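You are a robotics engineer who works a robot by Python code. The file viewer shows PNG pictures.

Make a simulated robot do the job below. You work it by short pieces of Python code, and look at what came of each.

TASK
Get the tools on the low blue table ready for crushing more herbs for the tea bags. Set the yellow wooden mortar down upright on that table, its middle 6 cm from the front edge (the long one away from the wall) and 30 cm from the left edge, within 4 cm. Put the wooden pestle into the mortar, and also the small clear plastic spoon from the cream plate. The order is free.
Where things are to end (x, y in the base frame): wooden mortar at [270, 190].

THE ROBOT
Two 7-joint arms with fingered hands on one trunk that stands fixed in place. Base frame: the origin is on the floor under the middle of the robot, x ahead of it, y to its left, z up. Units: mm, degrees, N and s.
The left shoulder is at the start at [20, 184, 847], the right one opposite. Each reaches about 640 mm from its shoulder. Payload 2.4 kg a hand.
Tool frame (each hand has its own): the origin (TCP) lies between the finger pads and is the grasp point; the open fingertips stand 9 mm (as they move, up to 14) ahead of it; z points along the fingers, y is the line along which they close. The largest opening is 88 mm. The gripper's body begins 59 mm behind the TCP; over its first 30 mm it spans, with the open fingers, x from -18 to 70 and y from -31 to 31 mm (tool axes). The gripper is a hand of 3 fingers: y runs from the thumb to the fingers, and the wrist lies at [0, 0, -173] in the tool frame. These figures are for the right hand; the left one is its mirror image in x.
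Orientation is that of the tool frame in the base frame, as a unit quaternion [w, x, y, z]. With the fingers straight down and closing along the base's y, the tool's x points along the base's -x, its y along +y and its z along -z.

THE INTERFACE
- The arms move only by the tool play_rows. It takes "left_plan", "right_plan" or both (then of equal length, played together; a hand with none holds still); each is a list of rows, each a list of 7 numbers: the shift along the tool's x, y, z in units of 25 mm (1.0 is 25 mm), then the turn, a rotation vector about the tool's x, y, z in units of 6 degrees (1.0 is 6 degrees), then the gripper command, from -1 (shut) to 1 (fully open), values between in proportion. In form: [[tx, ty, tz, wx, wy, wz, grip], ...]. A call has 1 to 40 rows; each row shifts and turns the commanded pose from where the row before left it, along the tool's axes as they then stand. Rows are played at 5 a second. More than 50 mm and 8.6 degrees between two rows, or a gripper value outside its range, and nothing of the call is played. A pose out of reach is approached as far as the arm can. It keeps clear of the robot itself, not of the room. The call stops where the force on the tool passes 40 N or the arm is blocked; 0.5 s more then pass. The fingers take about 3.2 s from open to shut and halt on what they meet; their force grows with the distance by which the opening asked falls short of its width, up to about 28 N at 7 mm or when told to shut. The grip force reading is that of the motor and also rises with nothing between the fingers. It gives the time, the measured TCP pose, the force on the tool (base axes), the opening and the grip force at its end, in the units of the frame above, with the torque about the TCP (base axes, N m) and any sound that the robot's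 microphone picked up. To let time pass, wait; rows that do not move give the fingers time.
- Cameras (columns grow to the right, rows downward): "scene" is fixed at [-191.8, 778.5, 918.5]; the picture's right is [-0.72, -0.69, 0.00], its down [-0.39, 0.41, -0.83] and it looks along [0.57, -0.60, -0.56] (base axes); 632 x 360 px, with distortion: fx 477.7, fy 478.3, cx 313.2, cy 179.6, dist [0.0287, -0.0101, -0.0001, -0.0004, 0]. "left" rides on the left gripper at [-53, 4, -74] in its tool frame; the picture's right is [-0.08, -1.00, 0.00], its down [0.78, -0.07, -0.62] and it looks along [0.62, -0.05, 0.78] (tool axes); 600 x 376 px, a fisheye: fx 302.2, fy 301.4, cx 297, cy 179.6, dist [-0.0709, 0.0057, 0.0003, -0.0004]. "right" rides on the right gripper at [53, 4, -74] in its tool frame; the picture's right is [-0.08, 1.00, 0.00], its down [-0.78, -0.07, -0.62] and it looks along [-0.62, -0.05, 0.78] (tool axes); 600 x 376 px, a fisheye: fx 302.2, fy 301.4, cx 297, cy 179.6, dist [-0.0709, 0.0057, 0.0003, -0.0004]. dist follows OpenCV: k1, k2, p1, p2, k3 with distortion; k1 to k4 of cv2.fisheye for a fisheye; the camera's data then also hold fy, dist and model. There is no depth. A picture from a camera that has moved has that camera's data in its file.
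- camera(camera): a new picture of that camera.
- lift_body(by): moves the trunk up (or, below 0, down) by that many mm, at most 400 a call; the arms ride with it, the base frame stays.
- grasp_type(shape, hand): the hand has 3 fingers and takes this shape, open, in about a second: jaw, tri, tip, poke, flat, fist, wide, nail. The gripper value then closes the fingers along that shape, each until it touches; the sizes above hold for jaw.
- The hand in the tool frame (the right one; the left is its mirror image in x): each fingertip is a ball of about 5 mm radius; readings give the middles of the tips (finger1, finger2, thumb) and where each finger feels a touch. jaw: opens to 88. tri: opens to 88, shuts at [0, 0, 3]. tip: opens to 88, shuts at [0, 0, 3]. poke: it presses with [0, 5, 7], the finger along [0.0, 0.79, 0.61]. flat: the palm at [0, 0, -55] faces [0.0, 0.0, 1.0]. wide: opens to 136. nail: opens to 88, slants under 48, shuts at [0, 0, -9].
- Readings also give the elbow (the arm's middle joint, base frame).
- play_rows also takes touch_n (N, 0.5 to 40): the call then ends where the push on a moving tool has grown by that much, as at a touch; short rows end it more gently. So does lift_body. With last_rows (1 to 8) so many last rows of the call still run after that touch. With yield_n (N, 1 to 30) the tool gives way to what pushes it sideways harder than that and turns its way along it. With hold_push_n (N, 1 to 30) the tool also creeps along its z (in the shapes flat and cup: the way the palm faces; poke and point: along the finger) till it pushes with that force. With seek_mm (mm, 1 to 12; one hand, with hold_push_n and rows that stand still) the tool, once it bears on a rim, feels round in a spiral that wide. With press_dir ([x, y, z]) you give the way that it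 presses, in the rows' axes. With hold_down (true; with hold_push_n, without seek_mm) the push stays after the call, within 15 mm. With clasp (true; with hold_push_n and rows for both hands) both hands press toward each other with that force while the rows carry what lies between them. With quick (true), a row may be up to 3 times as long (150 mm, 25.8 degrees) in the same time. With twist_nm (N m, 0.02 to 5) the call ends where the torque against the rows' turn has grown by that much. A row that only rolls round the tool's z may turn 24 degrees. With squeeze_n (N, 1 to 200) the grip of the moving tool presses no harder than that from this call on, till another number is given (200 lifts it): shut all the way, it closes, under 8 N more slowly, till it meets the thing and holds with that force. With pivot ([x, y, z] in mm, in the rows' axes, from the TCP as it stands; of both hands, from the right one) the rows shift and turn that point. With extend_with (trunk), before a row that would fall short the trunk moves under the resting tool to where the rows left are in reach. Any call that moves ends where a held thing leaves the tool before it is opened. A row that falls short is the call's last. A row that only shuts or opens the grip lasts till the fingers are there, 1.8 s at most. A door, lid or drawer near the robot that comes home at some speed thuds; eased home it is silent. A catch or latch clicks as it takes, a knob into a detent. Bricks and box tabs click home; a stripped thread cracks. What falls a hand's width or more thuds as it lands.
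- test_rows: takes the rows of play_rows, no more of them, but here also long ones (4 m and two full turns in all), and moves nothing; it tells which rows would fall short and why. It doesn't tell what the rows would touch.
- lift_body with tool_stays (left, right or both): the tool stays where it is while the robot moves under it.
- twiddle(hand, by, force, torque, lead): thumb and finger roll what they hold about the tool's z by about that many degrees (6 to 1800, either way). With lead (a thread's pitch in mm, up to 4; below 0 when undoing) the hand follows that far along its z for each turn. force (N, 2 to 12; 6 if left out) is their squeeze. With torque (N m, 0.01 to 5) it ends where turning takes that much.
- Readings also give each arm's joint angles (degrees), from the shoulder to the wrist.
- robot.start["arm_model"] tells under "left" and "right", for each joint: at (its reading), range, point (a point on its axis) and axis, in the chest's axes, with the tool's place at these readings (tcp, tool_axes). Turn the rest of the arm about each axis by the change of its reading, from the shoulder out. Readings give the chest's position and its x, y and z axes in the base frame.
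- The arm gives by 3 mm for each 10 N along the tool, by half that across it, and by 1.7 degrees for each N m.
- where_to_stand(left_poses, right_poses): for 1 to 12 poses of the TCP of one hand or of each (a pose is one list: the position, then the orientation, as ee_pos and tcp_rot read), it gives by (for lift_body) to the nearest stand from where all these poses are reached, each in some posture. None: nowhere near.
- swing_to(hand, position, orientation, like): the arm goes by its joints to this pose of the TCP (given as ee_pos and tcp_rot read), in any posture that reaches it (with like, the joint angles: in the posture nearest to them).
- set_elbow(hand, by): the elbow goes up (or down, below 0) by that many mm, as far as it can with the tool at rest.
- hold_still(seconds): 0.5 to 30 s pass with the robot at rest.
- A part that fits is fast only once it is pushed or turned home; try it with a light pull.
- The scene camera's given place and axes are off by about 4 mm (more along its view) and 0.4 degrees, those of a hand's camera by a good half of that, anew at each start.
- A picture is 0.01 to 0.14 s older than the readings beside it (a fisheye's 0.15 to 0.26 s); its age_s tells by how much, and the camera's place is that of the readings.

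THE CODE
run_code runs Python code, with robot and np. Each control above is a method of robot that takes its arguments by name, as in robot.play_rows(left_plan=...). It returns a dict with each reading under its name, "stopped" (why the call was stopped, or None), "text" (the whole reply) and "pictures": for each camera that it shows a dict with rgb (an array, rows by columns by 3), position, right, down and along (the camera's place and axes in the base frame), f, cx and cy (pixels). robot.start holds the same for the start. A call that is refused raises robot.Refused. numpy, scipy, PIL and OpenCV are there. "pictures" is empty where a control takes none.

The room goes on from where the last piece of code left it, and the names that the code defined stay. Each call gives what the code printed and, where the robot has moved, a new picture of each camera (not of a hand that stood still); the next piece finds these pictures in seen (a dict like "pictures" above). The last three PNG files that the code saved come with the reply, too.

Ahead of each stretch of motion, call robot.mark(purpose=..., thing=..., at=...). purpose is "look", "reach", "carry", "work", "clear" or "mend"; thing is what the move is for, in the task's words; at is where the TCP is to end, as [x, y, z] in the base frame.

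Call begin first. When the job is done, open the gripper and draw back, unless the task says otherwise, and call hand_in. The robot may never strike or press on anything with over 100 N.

Request:
begin()

```text
The code runs in /workdir/runs/start0.
clock: 0.0
left_ee_pos: [293.4, 340.4, 667.2]
left_tcp_rot: [0.0, 0.0, 1.0, 0.001]
left_ft_force: [-0.1, -0.3, 0.3]
left_ft_torque: [0.0, -0.01, -0.01]
left_gripper_width: 88.0
left_grip_force: 0.0
left_shape: jaw
left_fingertips: [[-8.1, 48.9, 3.2], [9.3, 49.5, 2.8], [-0.3, -50.5, 2.9]]
left_joint angles: [142.9, 17.8, -24.2, 107.4, 2.7, -32.0, 58.0]
left_elbow: [174.0, 269.3, 1013.3]
right_ee_pos: [323.5, 33.4, 611.1]
right_tcp_rot: [0.0, 0.0, 1.0, 0.0]
right_ft_force: [0.1, -0.8, -0.1]
right_ft_torque: [0.01, 0.0, -0.03]
right_gripper_width: 87.9
right_grip_force: 0.0
right_shape: jaw
right_fingertips: [[8.4, 49.2, 3.7], [-8.5, 49.3, 4.2], [-0.4, -49.7, 3.2]]
right_joint angles: [114.6, -13.1, 40.0, 83.1, -46.0, -45.3, -24.2]
right_elbow: [234.7, -113.4, 927.0]
trunk travel left (down, up): [-60.0, 770.0]
chest position: [0.5, 1.3, 849.0]
chest axes: [[1.0, 0.0004, -0.0003], [-0.0004, 1.0, -0.0001], [0.0003, 0.0001, 1.0]]
at 0 s; pictures: scene, right, left
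```

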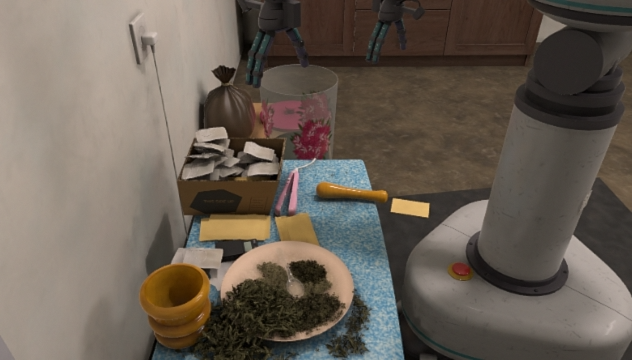

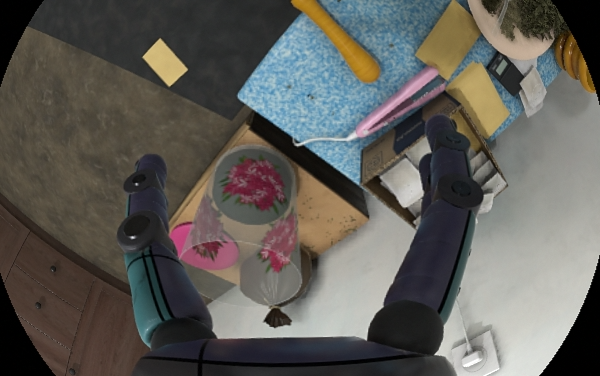

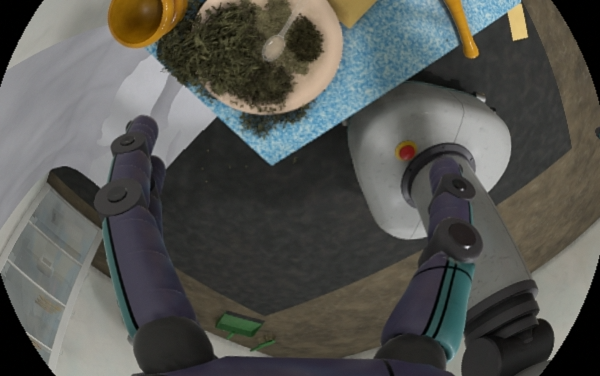

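```python
import numpy as np, cv2, json
from PIL import Image
S=robot.start
print(S.keys())
for k,p in S['pictures'].items():
    print(k,{a:(b if a!='rgb' else b.shape) for a,b in p.items()})
print(S['arm_model'])
def save(img,name,box=None,sc=3):
    im=Image.fromarray(np.asarray(img).astype(np.uint8))
    if box: im=im.crop(box)
    im=im.resize((int(im.width*sc),int(im.height*sc)),Image.BICUBIC)
    im.save(name)
for k,p in S['pictures'].items(): save(p['rgb'],k+'0.png',sc=2.5)
```

```text
dict_keys(['stopped', 'text', 'clock', 'left_ee_pos', 'left_tcp_rot', 'left_ft_force', 'left_ft_torque', 'left_gripper_width', 'left_grip_force', 'left_shape', 'left_fingertips', 'left_joint angles', 'left_elbow', 'right_ee_pos', 'right_tcp_rot', 'right_ft_force', 'right_ft_torque', 'right_gripper_width', 'right_grip_force', 'right_shape', 'right_fingertips', 'right_joint angles', 'right_elbow', 'trunk travel left (down, up)', 'chest position', 'chest axes', 'pictures', 'arm_model'])
scene {'position': array([-191.8,  778.5,  918.5]), 'right': array([-0.724 , -0.6898,  0.    ]), 'down': array([-0.3861,  0.4052, -0.8287]), 'along': array([ 0.5716, -0.5999, -0.5598]), 'f': 477.7, 'cx': 313.2, 'cy': 179.6, 'fy': 478.3, 'dist': array([ 0.0287, -0.0101, -0.0001, -0.0004,  0.    ]), 'model': 'radial', 'age_s': 0.074, 'rgb': (360, 632, 3)}
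right {'position': array([272.5,  38.3, 685.3]), 'right': array([ 8.420e-02,  9.964e-01, -7.000e-04]), 'down': array([ 0.7802, -0.0655,  0.6221]), 'along': array([ 0.6198, -0.053 , -0.783 ]), 'f': 302.2, 'cx': 297.0, 'cy': 179.6, 'fy': 301.4, 'dist': array([-0.0709,  0.0057,  0.0003, -0.0004]), 'model': 'fisheye', 'age_s': 0.21, 'rgb': (376, 600, 3)}
left {'position': array([346.2, 345.6, 741.9]), 'right': array([ 0.0859, -0.9963,  0.0029]), 'down': array([-0.7803, -0.0655,  0.622 ]), 'along': array([-0.6195, -0.0557, -0.783 ]), 'f': 302.2, 'cx': 297.0, 'cy': 179.6, 'fy': 301.4, 'dist': array([-0.0709,  0.0057,  0.0003, -0.0004]), 'model': 'fisheye', 'age_s': 0.223, 'rgb': (376, 600, 3)}
{'left': {'at': [142.92, 17.84, -24.23, 107.43, 2.66, -32.03, 58.04], 'range': [[-66.0, 170.0], [-23.0, 147.0], [-147.0, 147.0], [2.0, 144.0], [-164.0, 164.0], [-115.0, 115.0], [-172.0, 172.0]], 'point': [[19.8, 123.1, -2.7], [19.8, 184.2, -2.7], [60.9, 206.2, 51.8], [174.1, 267.7, 161.9], [225.4, 298.3, 115.9], [292.9, 340.5, -11.3], [292.9, 340.5, -66.3]], 'axis': [[0.0, -1.0, -0.0001], [-0.7979, -0.0001, 0.6028], [-0.5738, -0.3062, -0.7596], [-0.4958, 0.8681, 0.0246], [-0.4501, -0.2811, 0.8476], [0.5298, -0.8481, 0.0], [-0.0003, -0.0001, 1.0]], 'slides': [False, False, False, False, False, False, False], 'tcp': [293.0, 340.5, -184.4], 'tool_axes': [[-1.0, -0.0005, -0.0003], [-0.0005, 1.0, 0.0001], [0.0003, 0.0001, -1.0]]}, 'right': {'at': [114.64, -13.15, 39.99, 83.1, -46.02, -45.32, -24.16], 'range': [[-66.0, 170.0], [-23.0, 147.0], [-147.0, 147.0], [2.0, 144.0], [-164.0, 164.0], [-115.0, 115.0], [-172.0, 172.0]], 'point': [[19.8, -123.3, -2.8], [19.8, -184.4, -2.8], [83.3, -168.1, 26.4], [236.4, -113.6, 74.6], [279.4, -63.9, 37.8], [323.2, 33.5, -67.7], [323.2, 33.5, -122.7]], 'axis':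 [[0.0, -1.0, -0.0001], [0.4172, 0.0001, -0.9088], [0.885, 0.2274, 0.4063], [-0.4265, 0.746, 0.5114], [0.2918, 0.6487, -0.7029], [0.9122, -0.4097, 0.0006], [0.0007, 0.0001, -1.0]], 'slides': [False, False, False, False, False, False, False], 'tcp': [323.3, 33.6, -240.8], 'tool_axes': [[-1.0, 0.0004, -0.0007], [0.0004, 1.0, 0.0001], [0.0007, 0.0001, -1.0]]}}
at 0 s; pictures: scene0.png, right0.png, left0.png
```

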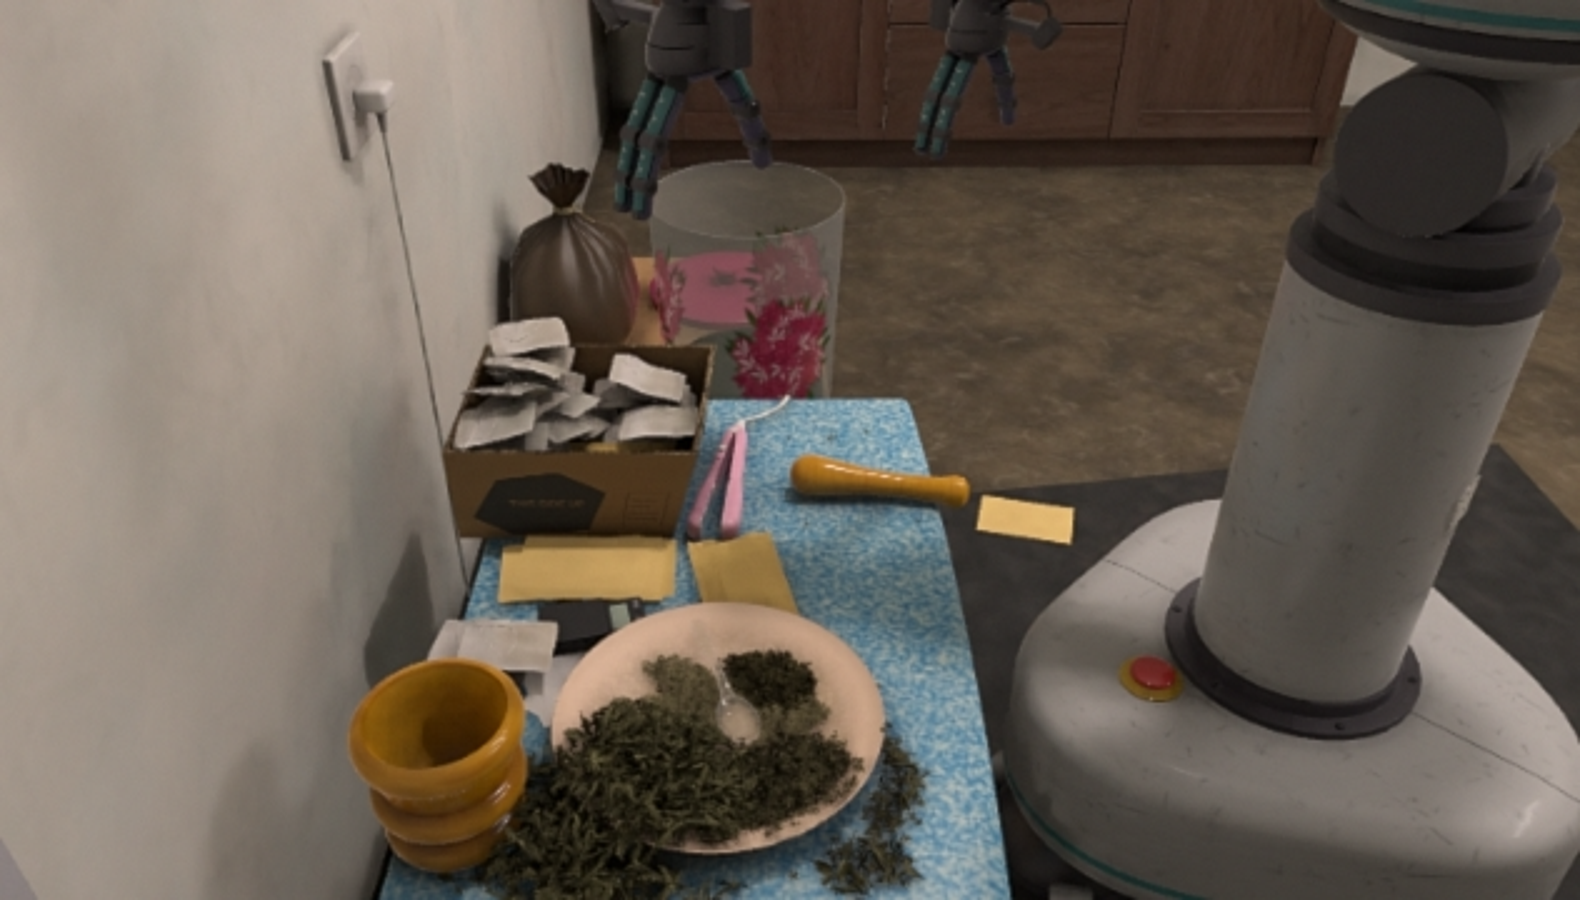

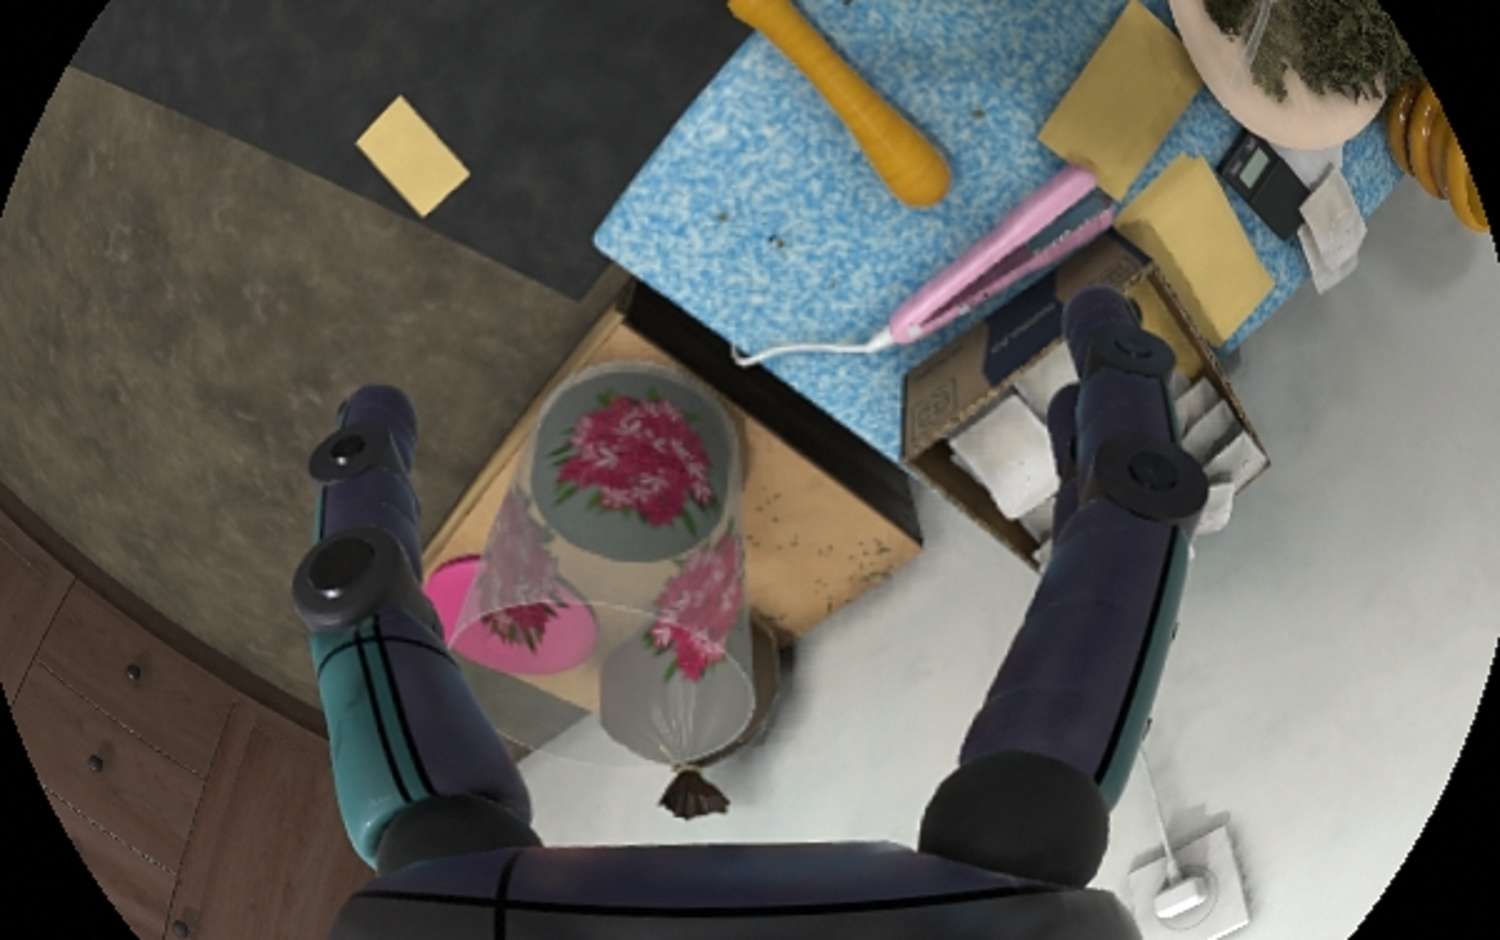

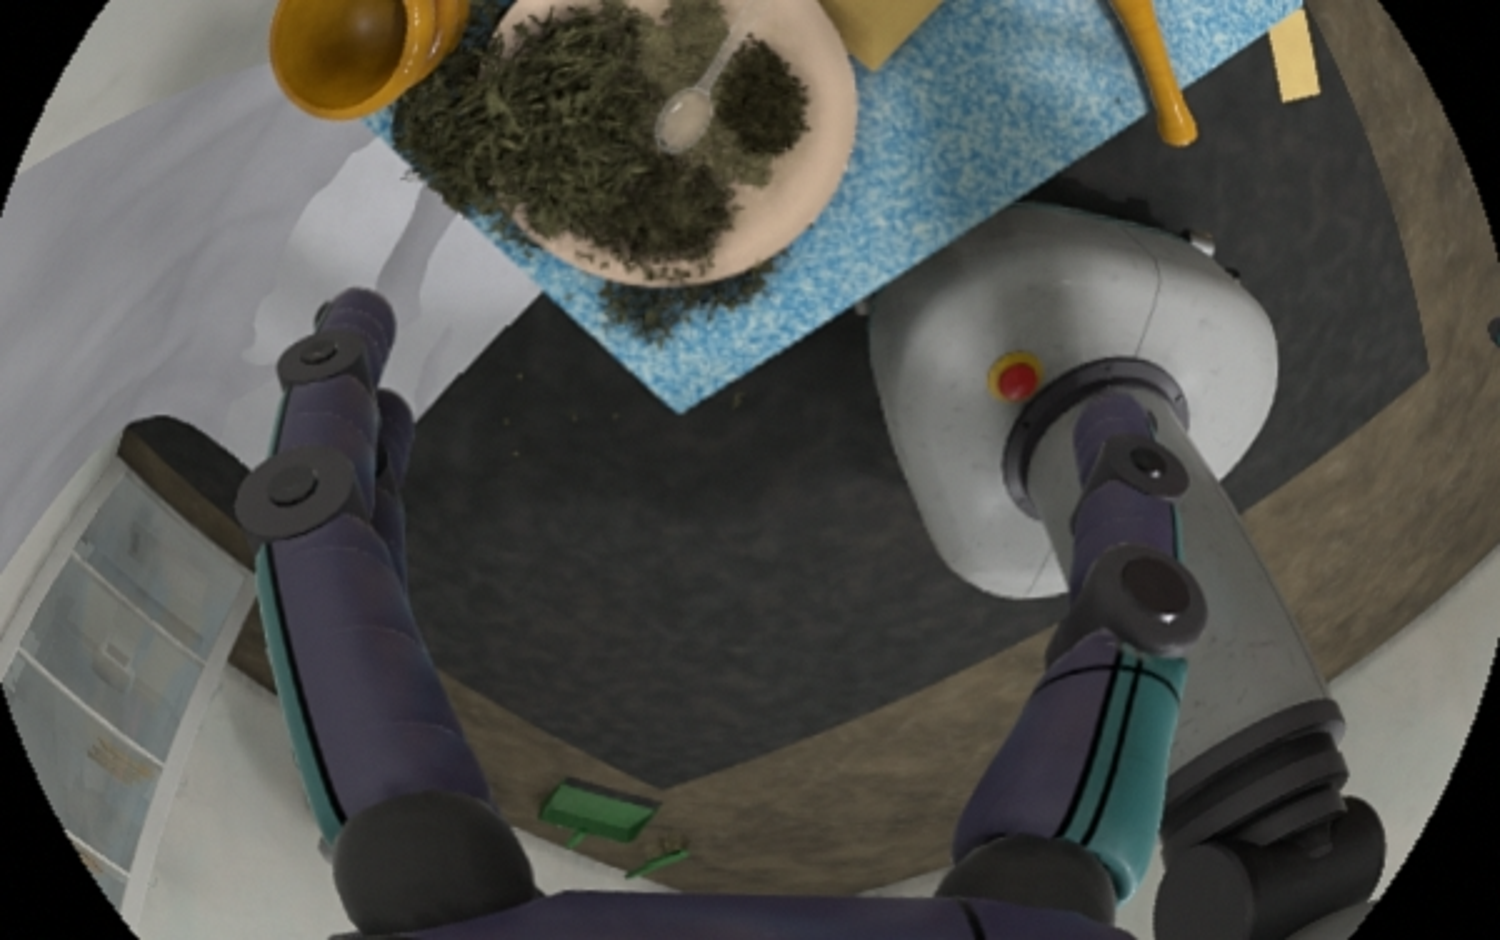

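```python
from scipy.spatial.transform import Rotation as Rot
from scipy.optimize import least_squares
np.set_printoptions(precision=1,suppress=True)
def Kmat(c): return np.array([[c['f'],0,c['cx']],[0,c['fy'],c['cy']],[0,0,1.]])
def Rc(c): return np.stack([c['right'],c['down'],c['along']],1).astype(float)
def ray(c,u,v):
    p=np.array([[[u,v]]],float)
    if c['model']=='fisheye': n=cv2.fisheye.undistortPoints(p,Kmat(c),np.array(c['dist'],float))
    else: n=cv2.undistortPoints(p,Kmat(c),np.array(c['dist'],float))
    d=Rc(c)@np.array([n[0,0,0],n[0,0,1],1.]); return np.array(c['position'],float),d/np.linalg.norm(d)
def proj(c,P):
    P=np.atleast_2d(np.array(P,float)); q=(P-c['position'])@Rc(c)
    if c['model']=='fisheye':
        r=np.hypot(q[:,0],q[:,1]); th=np.arctan2(r,q[:,2]); k=c['dist']
        td=th*(1+k[0]*th**2+k[1]*th**4+k[2]*th**6+k[3]*th**8)
        s=td/np.maximum(r,1e-9)
        return np.stack([c['cx']+c['f']*q[:,0]*s,c['cy']+c['fy']*q[:,1]*s],1)
    uv,_=cv2.projectPoints(q.reshape(-1,1,3),np.zeros(3),np.zeros(3),Kmat(c),np.array(c['dist'],float))
    return uv.reshape(-1,2)
def onz(c,u,v,z):
    o,d=ray(c,u,v); return o+d*(z-o[2])/d[2]
def tri(*obs):
    A=np.zeros((3,3));b=np.zeros(3);R=[ray(*o) for o in obs]
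    for o,d in R:
        M=np.eye(3)-np.outer(d,d);A+=M;b+=M@o
    p=np.linalg.solve(A,b)
    return p,[round(float(np.linalg.norm(np.cross(p-o,d))),1) for o,d in R]
P0=S['pictures'];sc,rc,lc=P0['scene'],P0['right'],P0['left']
def s(c,u,v,k=2.5): return (c,(u+.5)/k-.5,(v+.5)/k-.5)
print('table corner FR',tri(s(sc,908,400),s(rc,592,240)))
print('pestle small end',tri(s(sc,969,490),s(lc,1181,146)))
print('pestle big end',tri(s(sc,791,475),s(rc,938,202)))
print('spoon bowl',tri(s(sc,738,718),s(lc,684,120)))
print('button',tri(s(sc,1153,672),s(lc,1017,380)))
print('env corner',tri(s(sc,770,533),s(rc,1038,137)))
print('env corner',tri(s(sc,500,602),s(rc,1274,287)))
print('floor env',tri(s(sc,1073,544),s(lc,1283,101),s(rc,401,95)))
save(sc['rgb'],'a.png',(125,225,375,360),6)
save(lc['rgb'],'b.png',(95,0,355,140),6)
save(rc['rgb'],'c.png',(440,0,600,130),8)
```

```text
table corner FR (array([433. , -64.2, 275.8]), [1.9, 1.9])
pestle small end (array([283.6,  38.1, 292.7]), [1.6, 1.6])
pestle big end (array([414.4, 134.1, 293.9]), [1.1, 1.1])
spoon bowl (array([240. , 371.3, 290.5]), [0.5, 0.5])
button (array([ 60.6, 104. , 267.9]), [1.4, 1.4])
env corner (array([377.7, 197.9, 282.6]), [0.1, 0.1])
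env corner (array([473.6, 409.5, 280.9]), [0.1, 0.1])
floor env (array([ 348.1, -305.2,   -1.1]), [1.7, 3.7, 2.1])
at 0 s; pictures: a.png, b.png, c.png
```

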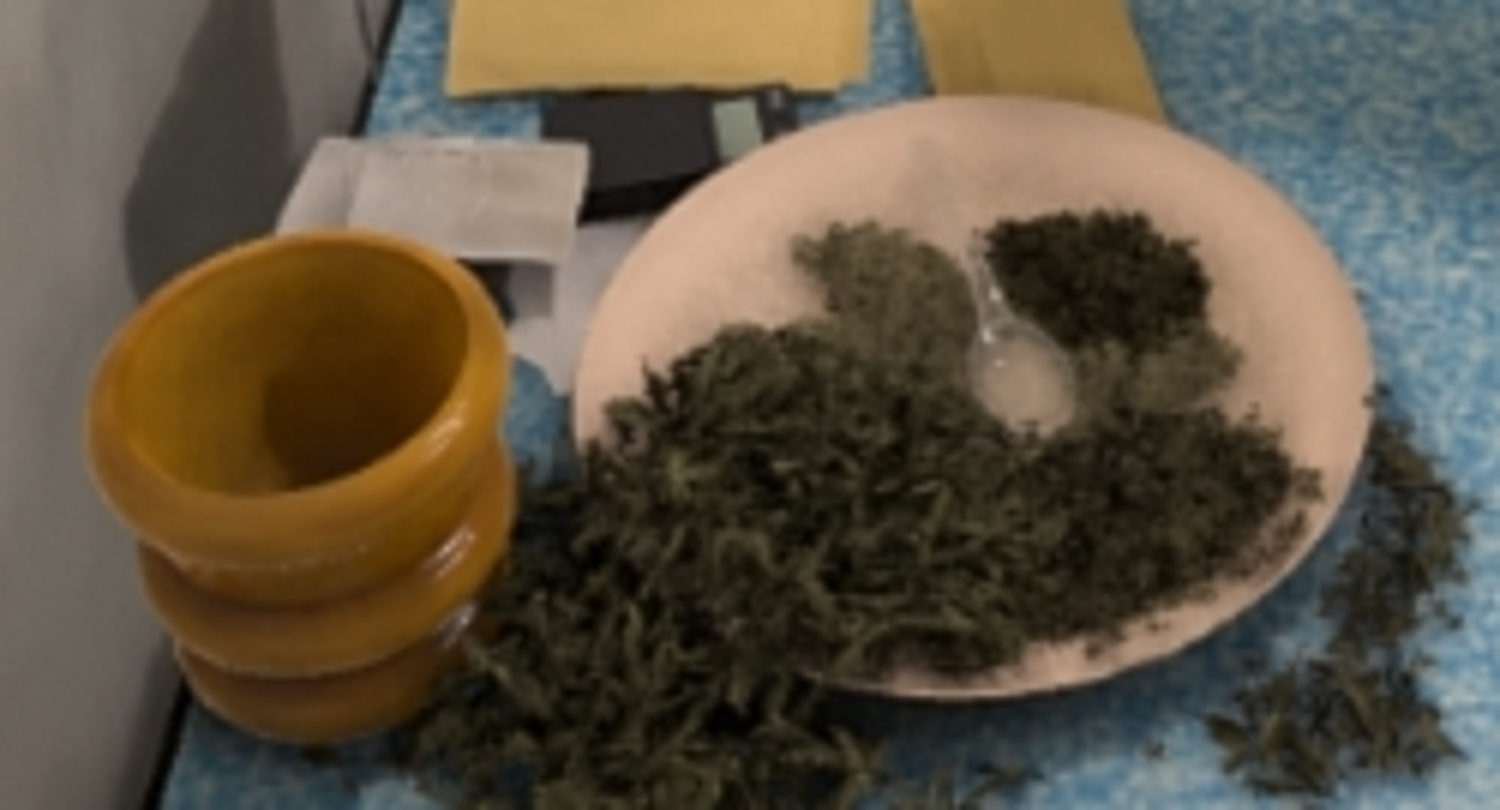

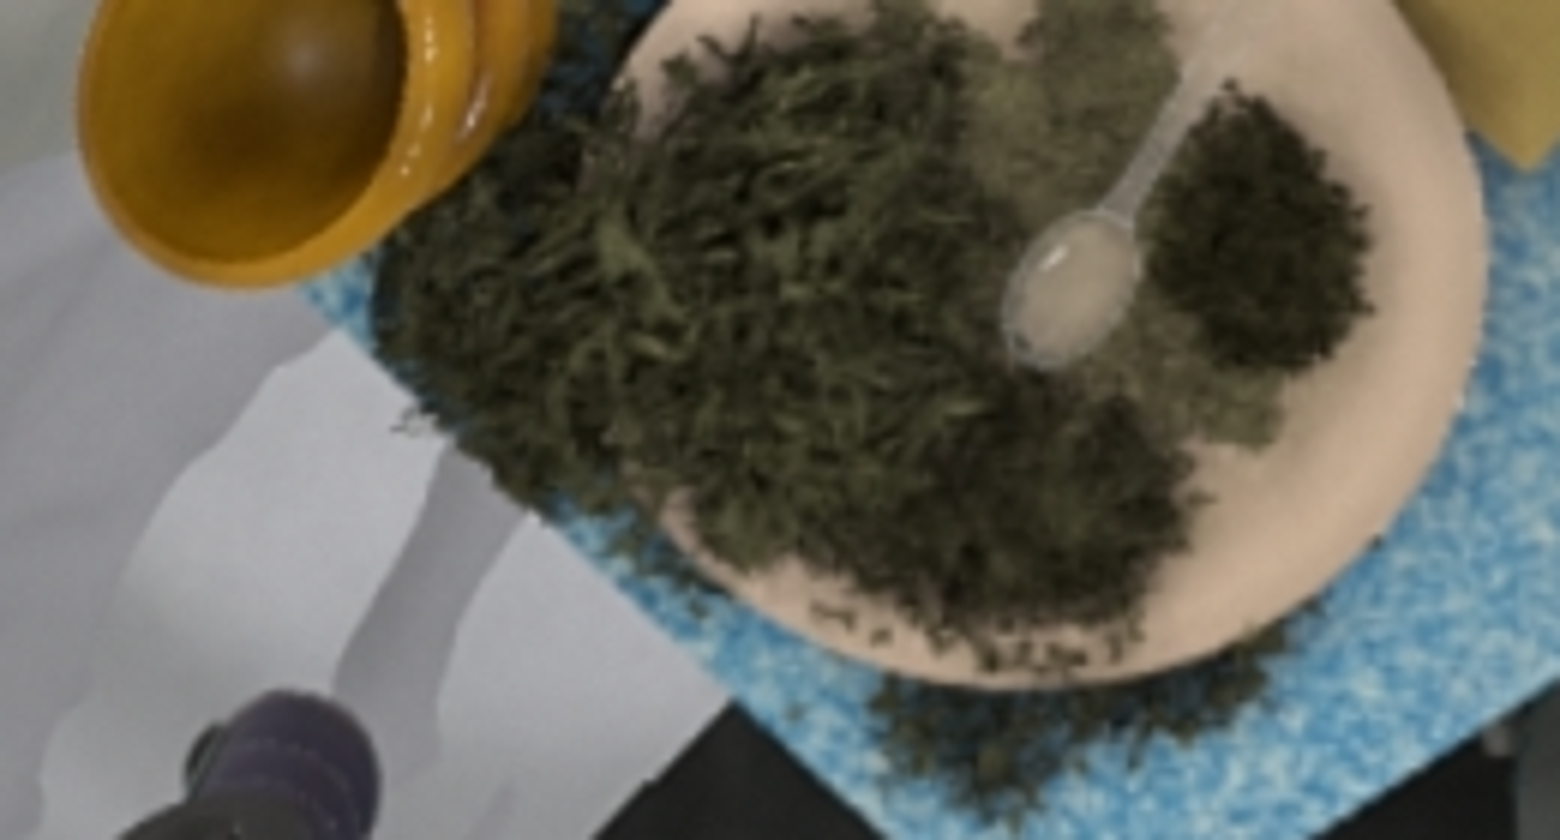

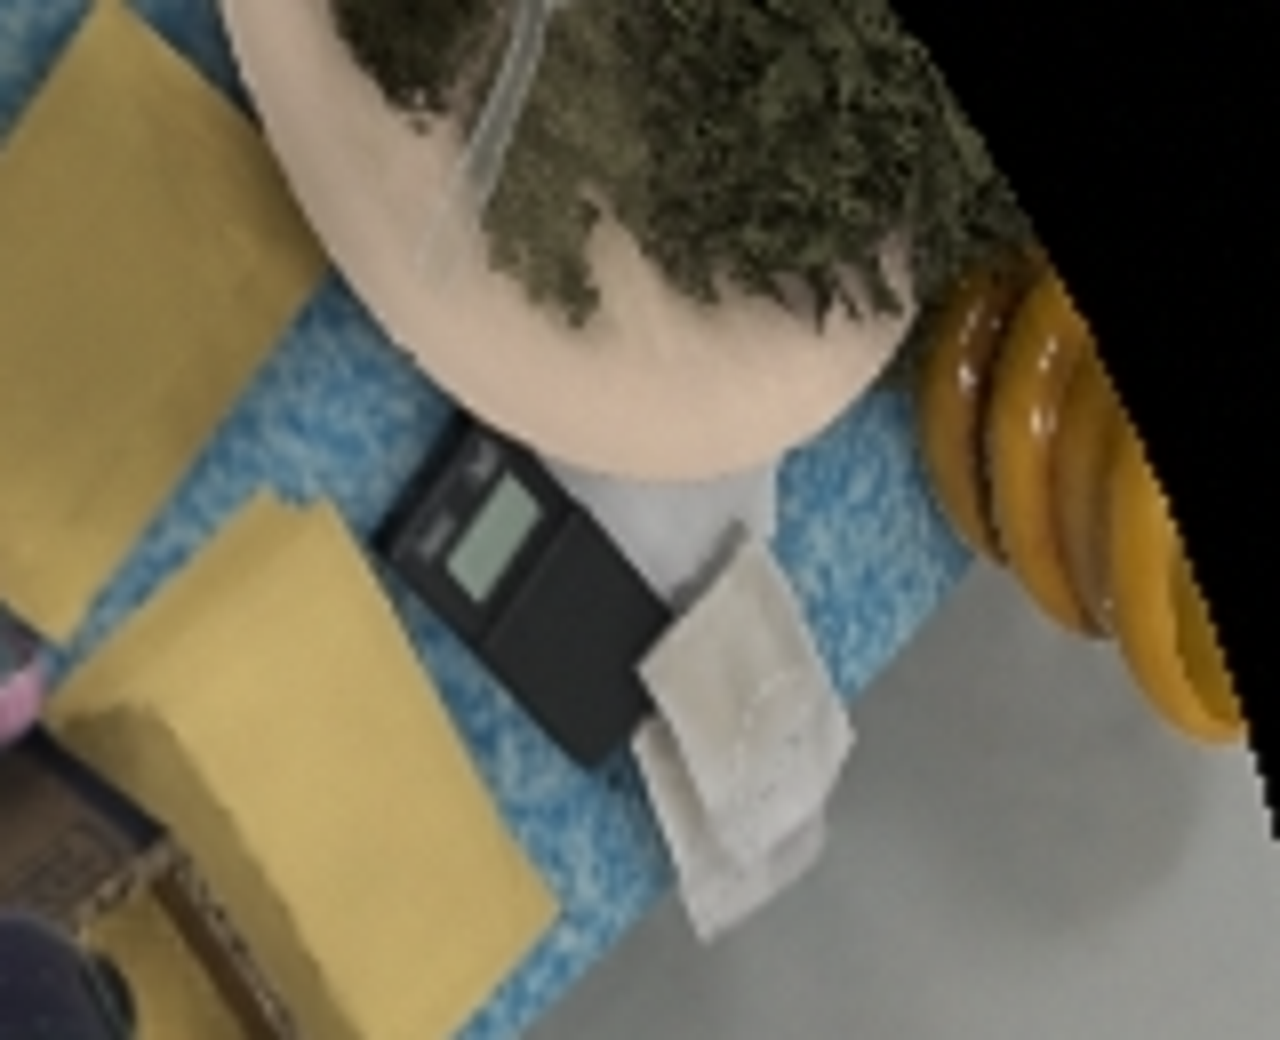

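```python
def ortho(c,z,x0,x1,y0,y1,k=2,grid=50):
    # image: up = +x, left = +y
    xs=np.arange(x1,x0,-1/k);ys=np.arange(y1,y0,-1/k)
    X,Y=np.meshgrid(xs,ys,indexing='ij')
    uv=proj(c,np.stack([X.ravel(),Y.ravel(),np.full(X.size,float(z))],1)).astype(np.float32)
    im=cv2.remap(np.ascontiguousarray(c['rgb']).astype(np.uint8),uv[:,0].reshape(X.shape),uv[:,1].reshape(X.shape),cv2.INTER_CUBIC)
    if grid:
        for x in range(int(np.ceil(x0/grid)*grid),int(x1),grid):
            r=int((x1-x)*k);cv2.putText(im,str(x),(0,r),0,.45,(255,0,0),1)
            for y in range(int(np.ceil(y0/grid)*grid),int(y1),grid):
                q=int((y1-y)*k);cv2.drawMarker(im,(q,r),(255,0,0),0,7,1)
        for y in range(int(np.ceil(y0/grid)*grid),int(y1),grid):
            q=int((y1-y)*k);cv2.putText(im,str(y),(q-10,12),0,.45,(255,0,0),1)
    return im
save(np.hstack([ortho(sc,278,0,700,-120,700,1.1),ortho(lc,278,0,700,-120,700,1.1)]),'a.png',sc=1)
save(ortho(rc,278,0,700,-120,700,1.3),'b.png',sc=1)
def cr(c,u,v,o,k): return (c,o[0]+(u+.5)/k-.5,o[1]+(v+.5)/k-.5)
rimS=[(122,400),(150,345),(220,282),(320,247),(400,255),(455,295),(468,335),(445,400),(380,458),(300,488),(220,490),(150,460)]
rimL=[(90,100),(100,170),(140,225),(200,258),(260,260),(320,230),(375,170),(405,90),(402,10),(110,10)]
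obs=[cr(sc,u,v,(125,225),6) for u,v in rimS]+[cr(lc,u,v,(95,0),6) for u,v in rimL]
def fitcircle(obs,x0):
    f=lambda p:[np.linalg.norm(onz(*o,p[2])[:2]-p[:2])-p[3] for o in obs]
    r=least_squares(f,x0);return r.x,r.fun
print(fitcircle(obs,[300,560,380,40]))
plS=[(575,400),(620,265),(720,170),(850,112),(1000,96),(1160,125),(1280,195),(1365,320),(1362,450),(1290,575),(1150,665),(1000,700)]
plL=[(615,80),(665,5),(1395,5),(1465,130),(1487,260),(1455,420),(1380,535),(1250,635),(1050,688),(880,665),(740,600)]
print(fitcircle([cr(sc,u,v,(125,225),6) for u,v in plS]+[cr(lc,u,v,(95,0),6) for u,v in plL],[250,380,300,120]))
print('FL corner',onz(*s(lc,681,414),278))
print('wall socket',tri(s(sc,375,97),s(rc,1180,897)))
print('back edge',onz(*s(sc,383,890),278),onz(*s(sc,482,545),278))
```

```text
(array([314.6, 553.3, 379.4,  42. ]), array([-0.4, -3.2, -2.9, -0.3,  0.7,  0.9,  0.9,  0.1, -0.2, -0.4, -0.6,
       -0.5,  2. ,  1.4, -0.4, -0.8, -0.5, -1.1, -0.6,  0.4,  1.5,  4. ]))
(array([245. , 385.2, 302.1, 116. ]), array([-1.4, -0.2,  0.5,  1.1, -0.4, -0.9, -1.5, -1.1, -1.7, -0.1,  0.3,
        0.4, -0.1,  0.1,  0.5,  0.4,  0.4,  0.8,  0.8,  1.1,  0.8, -0.3,
        0.6]))
FL corner [  9.8 362.6 278. ]
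wall socket (array([747.6, 290.2, 597.9]), [1.0, 1.0])
back edge [306.7 613.9 278. ] [548.8 375.4 278. ]
at 0 s; pictures: a.png, b.png
```

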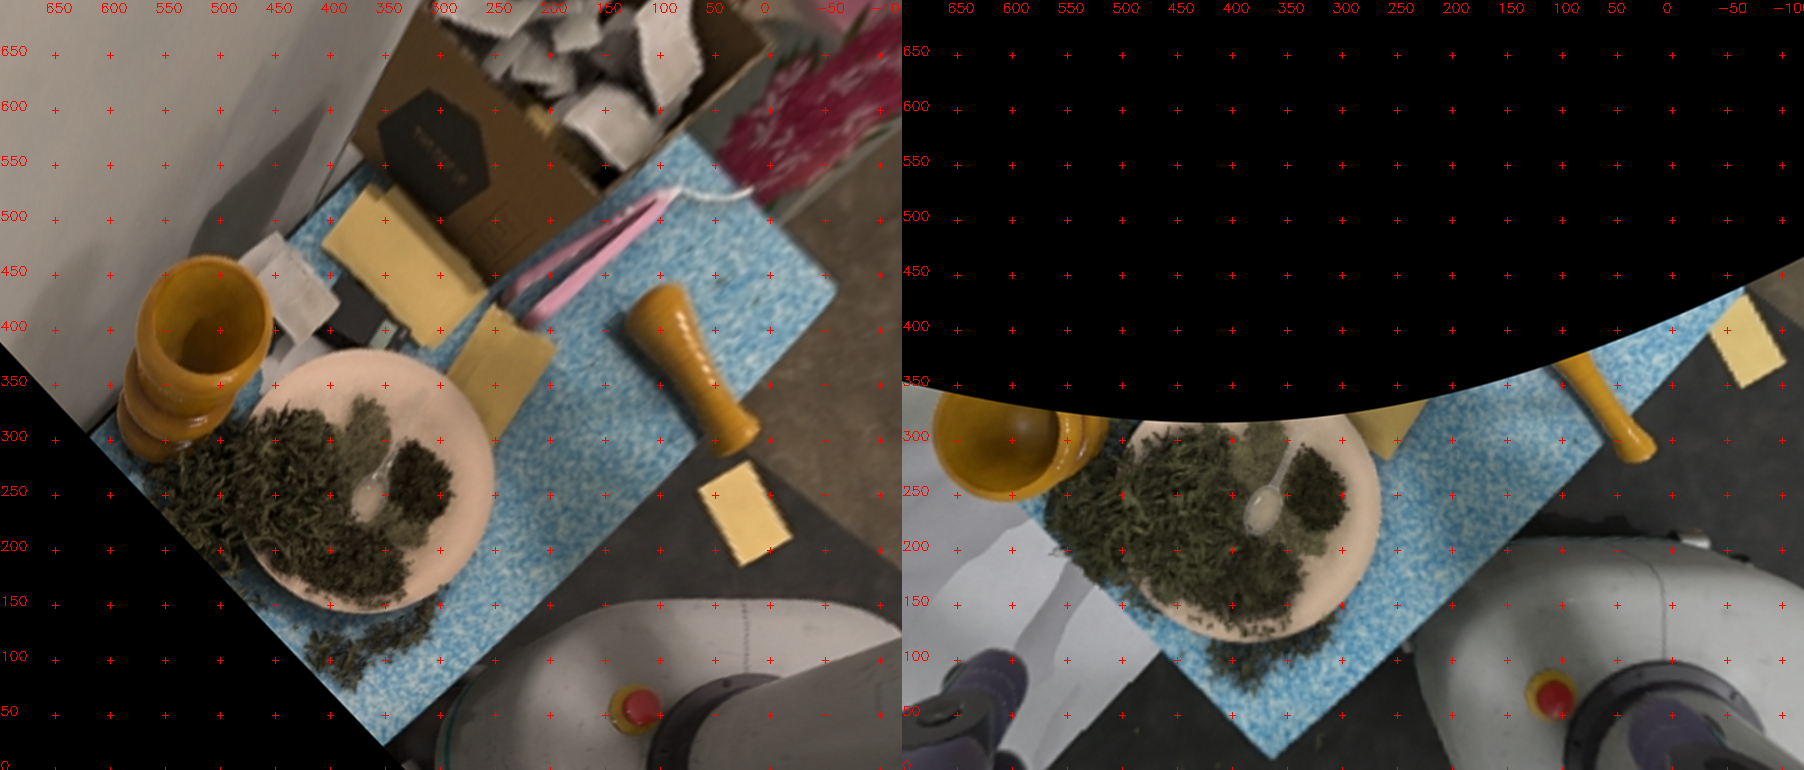

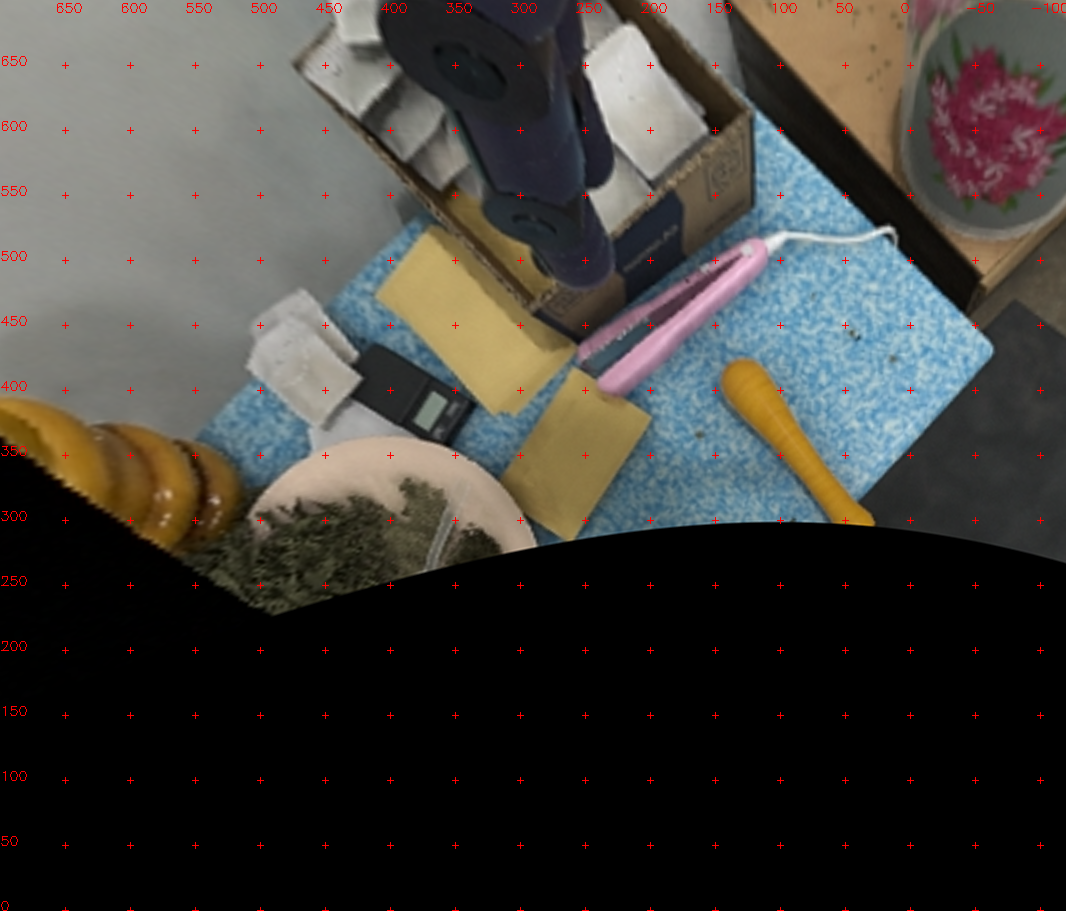

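```python
def overlay(c,curves,box,k,name=None):
    im=Image.fromarray(np.asarray(c['rgb']).astype(np.uint8)).crop(box); im=np.array(im.resize((int(im.width*k),int(im.height*k)),Image.BICUBIC))
    cols=[(255,0,0),(0,255,0),(0,80,255),(255,0,255),(0,255,255),(255,255,255)]
    for i,P in enumerate(curves):
        uv=(proj(c,P)-np.array(box[:2])+.5)*k-.5
        for u,v in uv:
            if abs(u)<1e4 and abs(v)<1e4: cv2.circle(im,(int(round(u)),int(round(v))),2,cols[i%6],-1)
    if name: Image.fromarray(im).save(name)
    return im
def ring(x,y,z,r,n=60):
    t=np.linspace(0,2*np.pi,n,endpoint=False);return np.stack([x+r*np.cos(t),y+r*np.sin(t),np.full(n,float(z))],1)
mx,my=314.6,553.3
cur=[ring(mx,my,380,41),ring(mx,my,370,49),ring(mx,my,348,42),ring(mx,my,325,48),ring(mx,my,290,42)]
a=overlay(sc,cur,(125,250,225,360),7);b=overlay(lc,cur,(95,0,205,110),7);c=overlay(rc,cur,(530,10,600,120),7)
Image.fromarray(np.hstack([a,b,c])).save('a.png')
save(sc['rgb'],'b.png',(225,0,445,100),7)
def Rtool(az,tilt,roll=0):
    # az: heading, tilt: fingers lean toward the heading, roll about the vertical before the lean
    R0=np.diag([-1.,1,-1])
    return (Rot.from_euler('z',az,degrees=True)*Rot.from_euler('y',-tilt,degrees=True)*Rot.from_euler('z',roll,degrees=True)).as_matrix()@R0
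def quat(R):
    q=Rot.from_matrix(R).as_quat();return [float(q[3]),float(q[0]),float(q[1]),float(q[2])]
def q2R(q): return Rot.from_quat([q[1],q[2],q[3],q[0]]).as_matrix()
def pose(p,R): return [float(x) for x in p]+quat(R)
az=51.4;d=np.array([np.cos(np.radians(az)),np.sin(np.radians(az)),0])
for tilt in (5,10,15,20,25,30):
    for roll in (90,-90):
        p=np.array([mx,my,360])-42*d
        print('rim',tilt,roll,robot.where_to_stand(left_poses=[pose(p,Rtool(az,tilt,roll))])['text'][:200])
for tilt in (30,40,50,60,70):
    p=np.array([mx,my,352])-3*d
    print('wide',tilt,robot.where_to_stand(left_poses=[pose(p,Rtool(az,tilt,0))])['text'][:200])
# finger joints in tool frame
Rr=q2R(S['right_tcp_rot']);pr=np.array(S['right_ee_pos'])
for nm,u,v,x in [('th dist',345,450,8),('th mid',342,563,9),('th base',455,860,0),('f dist',1132,345,16),('f mid',1152,470,17),('f base',1015,830,8)]:
    o,dd=ray(*s(rc,u,v));o=Rr.T@(o-pr);dd=Rr.T@dd;print(nm,o+dd*(x-o[0])/dd[0])
```

```text
rim 5 90 by: None
rim 5 -90 by: None
rim 10 90 by: None
rim 10 -90 by: None
rim 15 90 by: None
rim 15 -90 by: None
rim 20 90 by: None
rim 20 -90 by: None
rim 25 90 by: None
rim 25 -90 by: None
rim 30 90 by: None
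rim 30 -90 by: None
wide 30 by: None
wide 40 by: None
wide 50 by: None
wide 60 by: None
wide 70 by: None
th dist [  8.  -44.  -15.2]
th mid [  9.  -35.2 -33.9]
th base [  0.  -21.2 -57.4]
f dist [ 16.   39.5 -17.7]
f mid [ 17.   32.3 -36.8]
f base [  8.   17.7 -58.6]
at 0 s; pictures: scene, a.png, b.png
```

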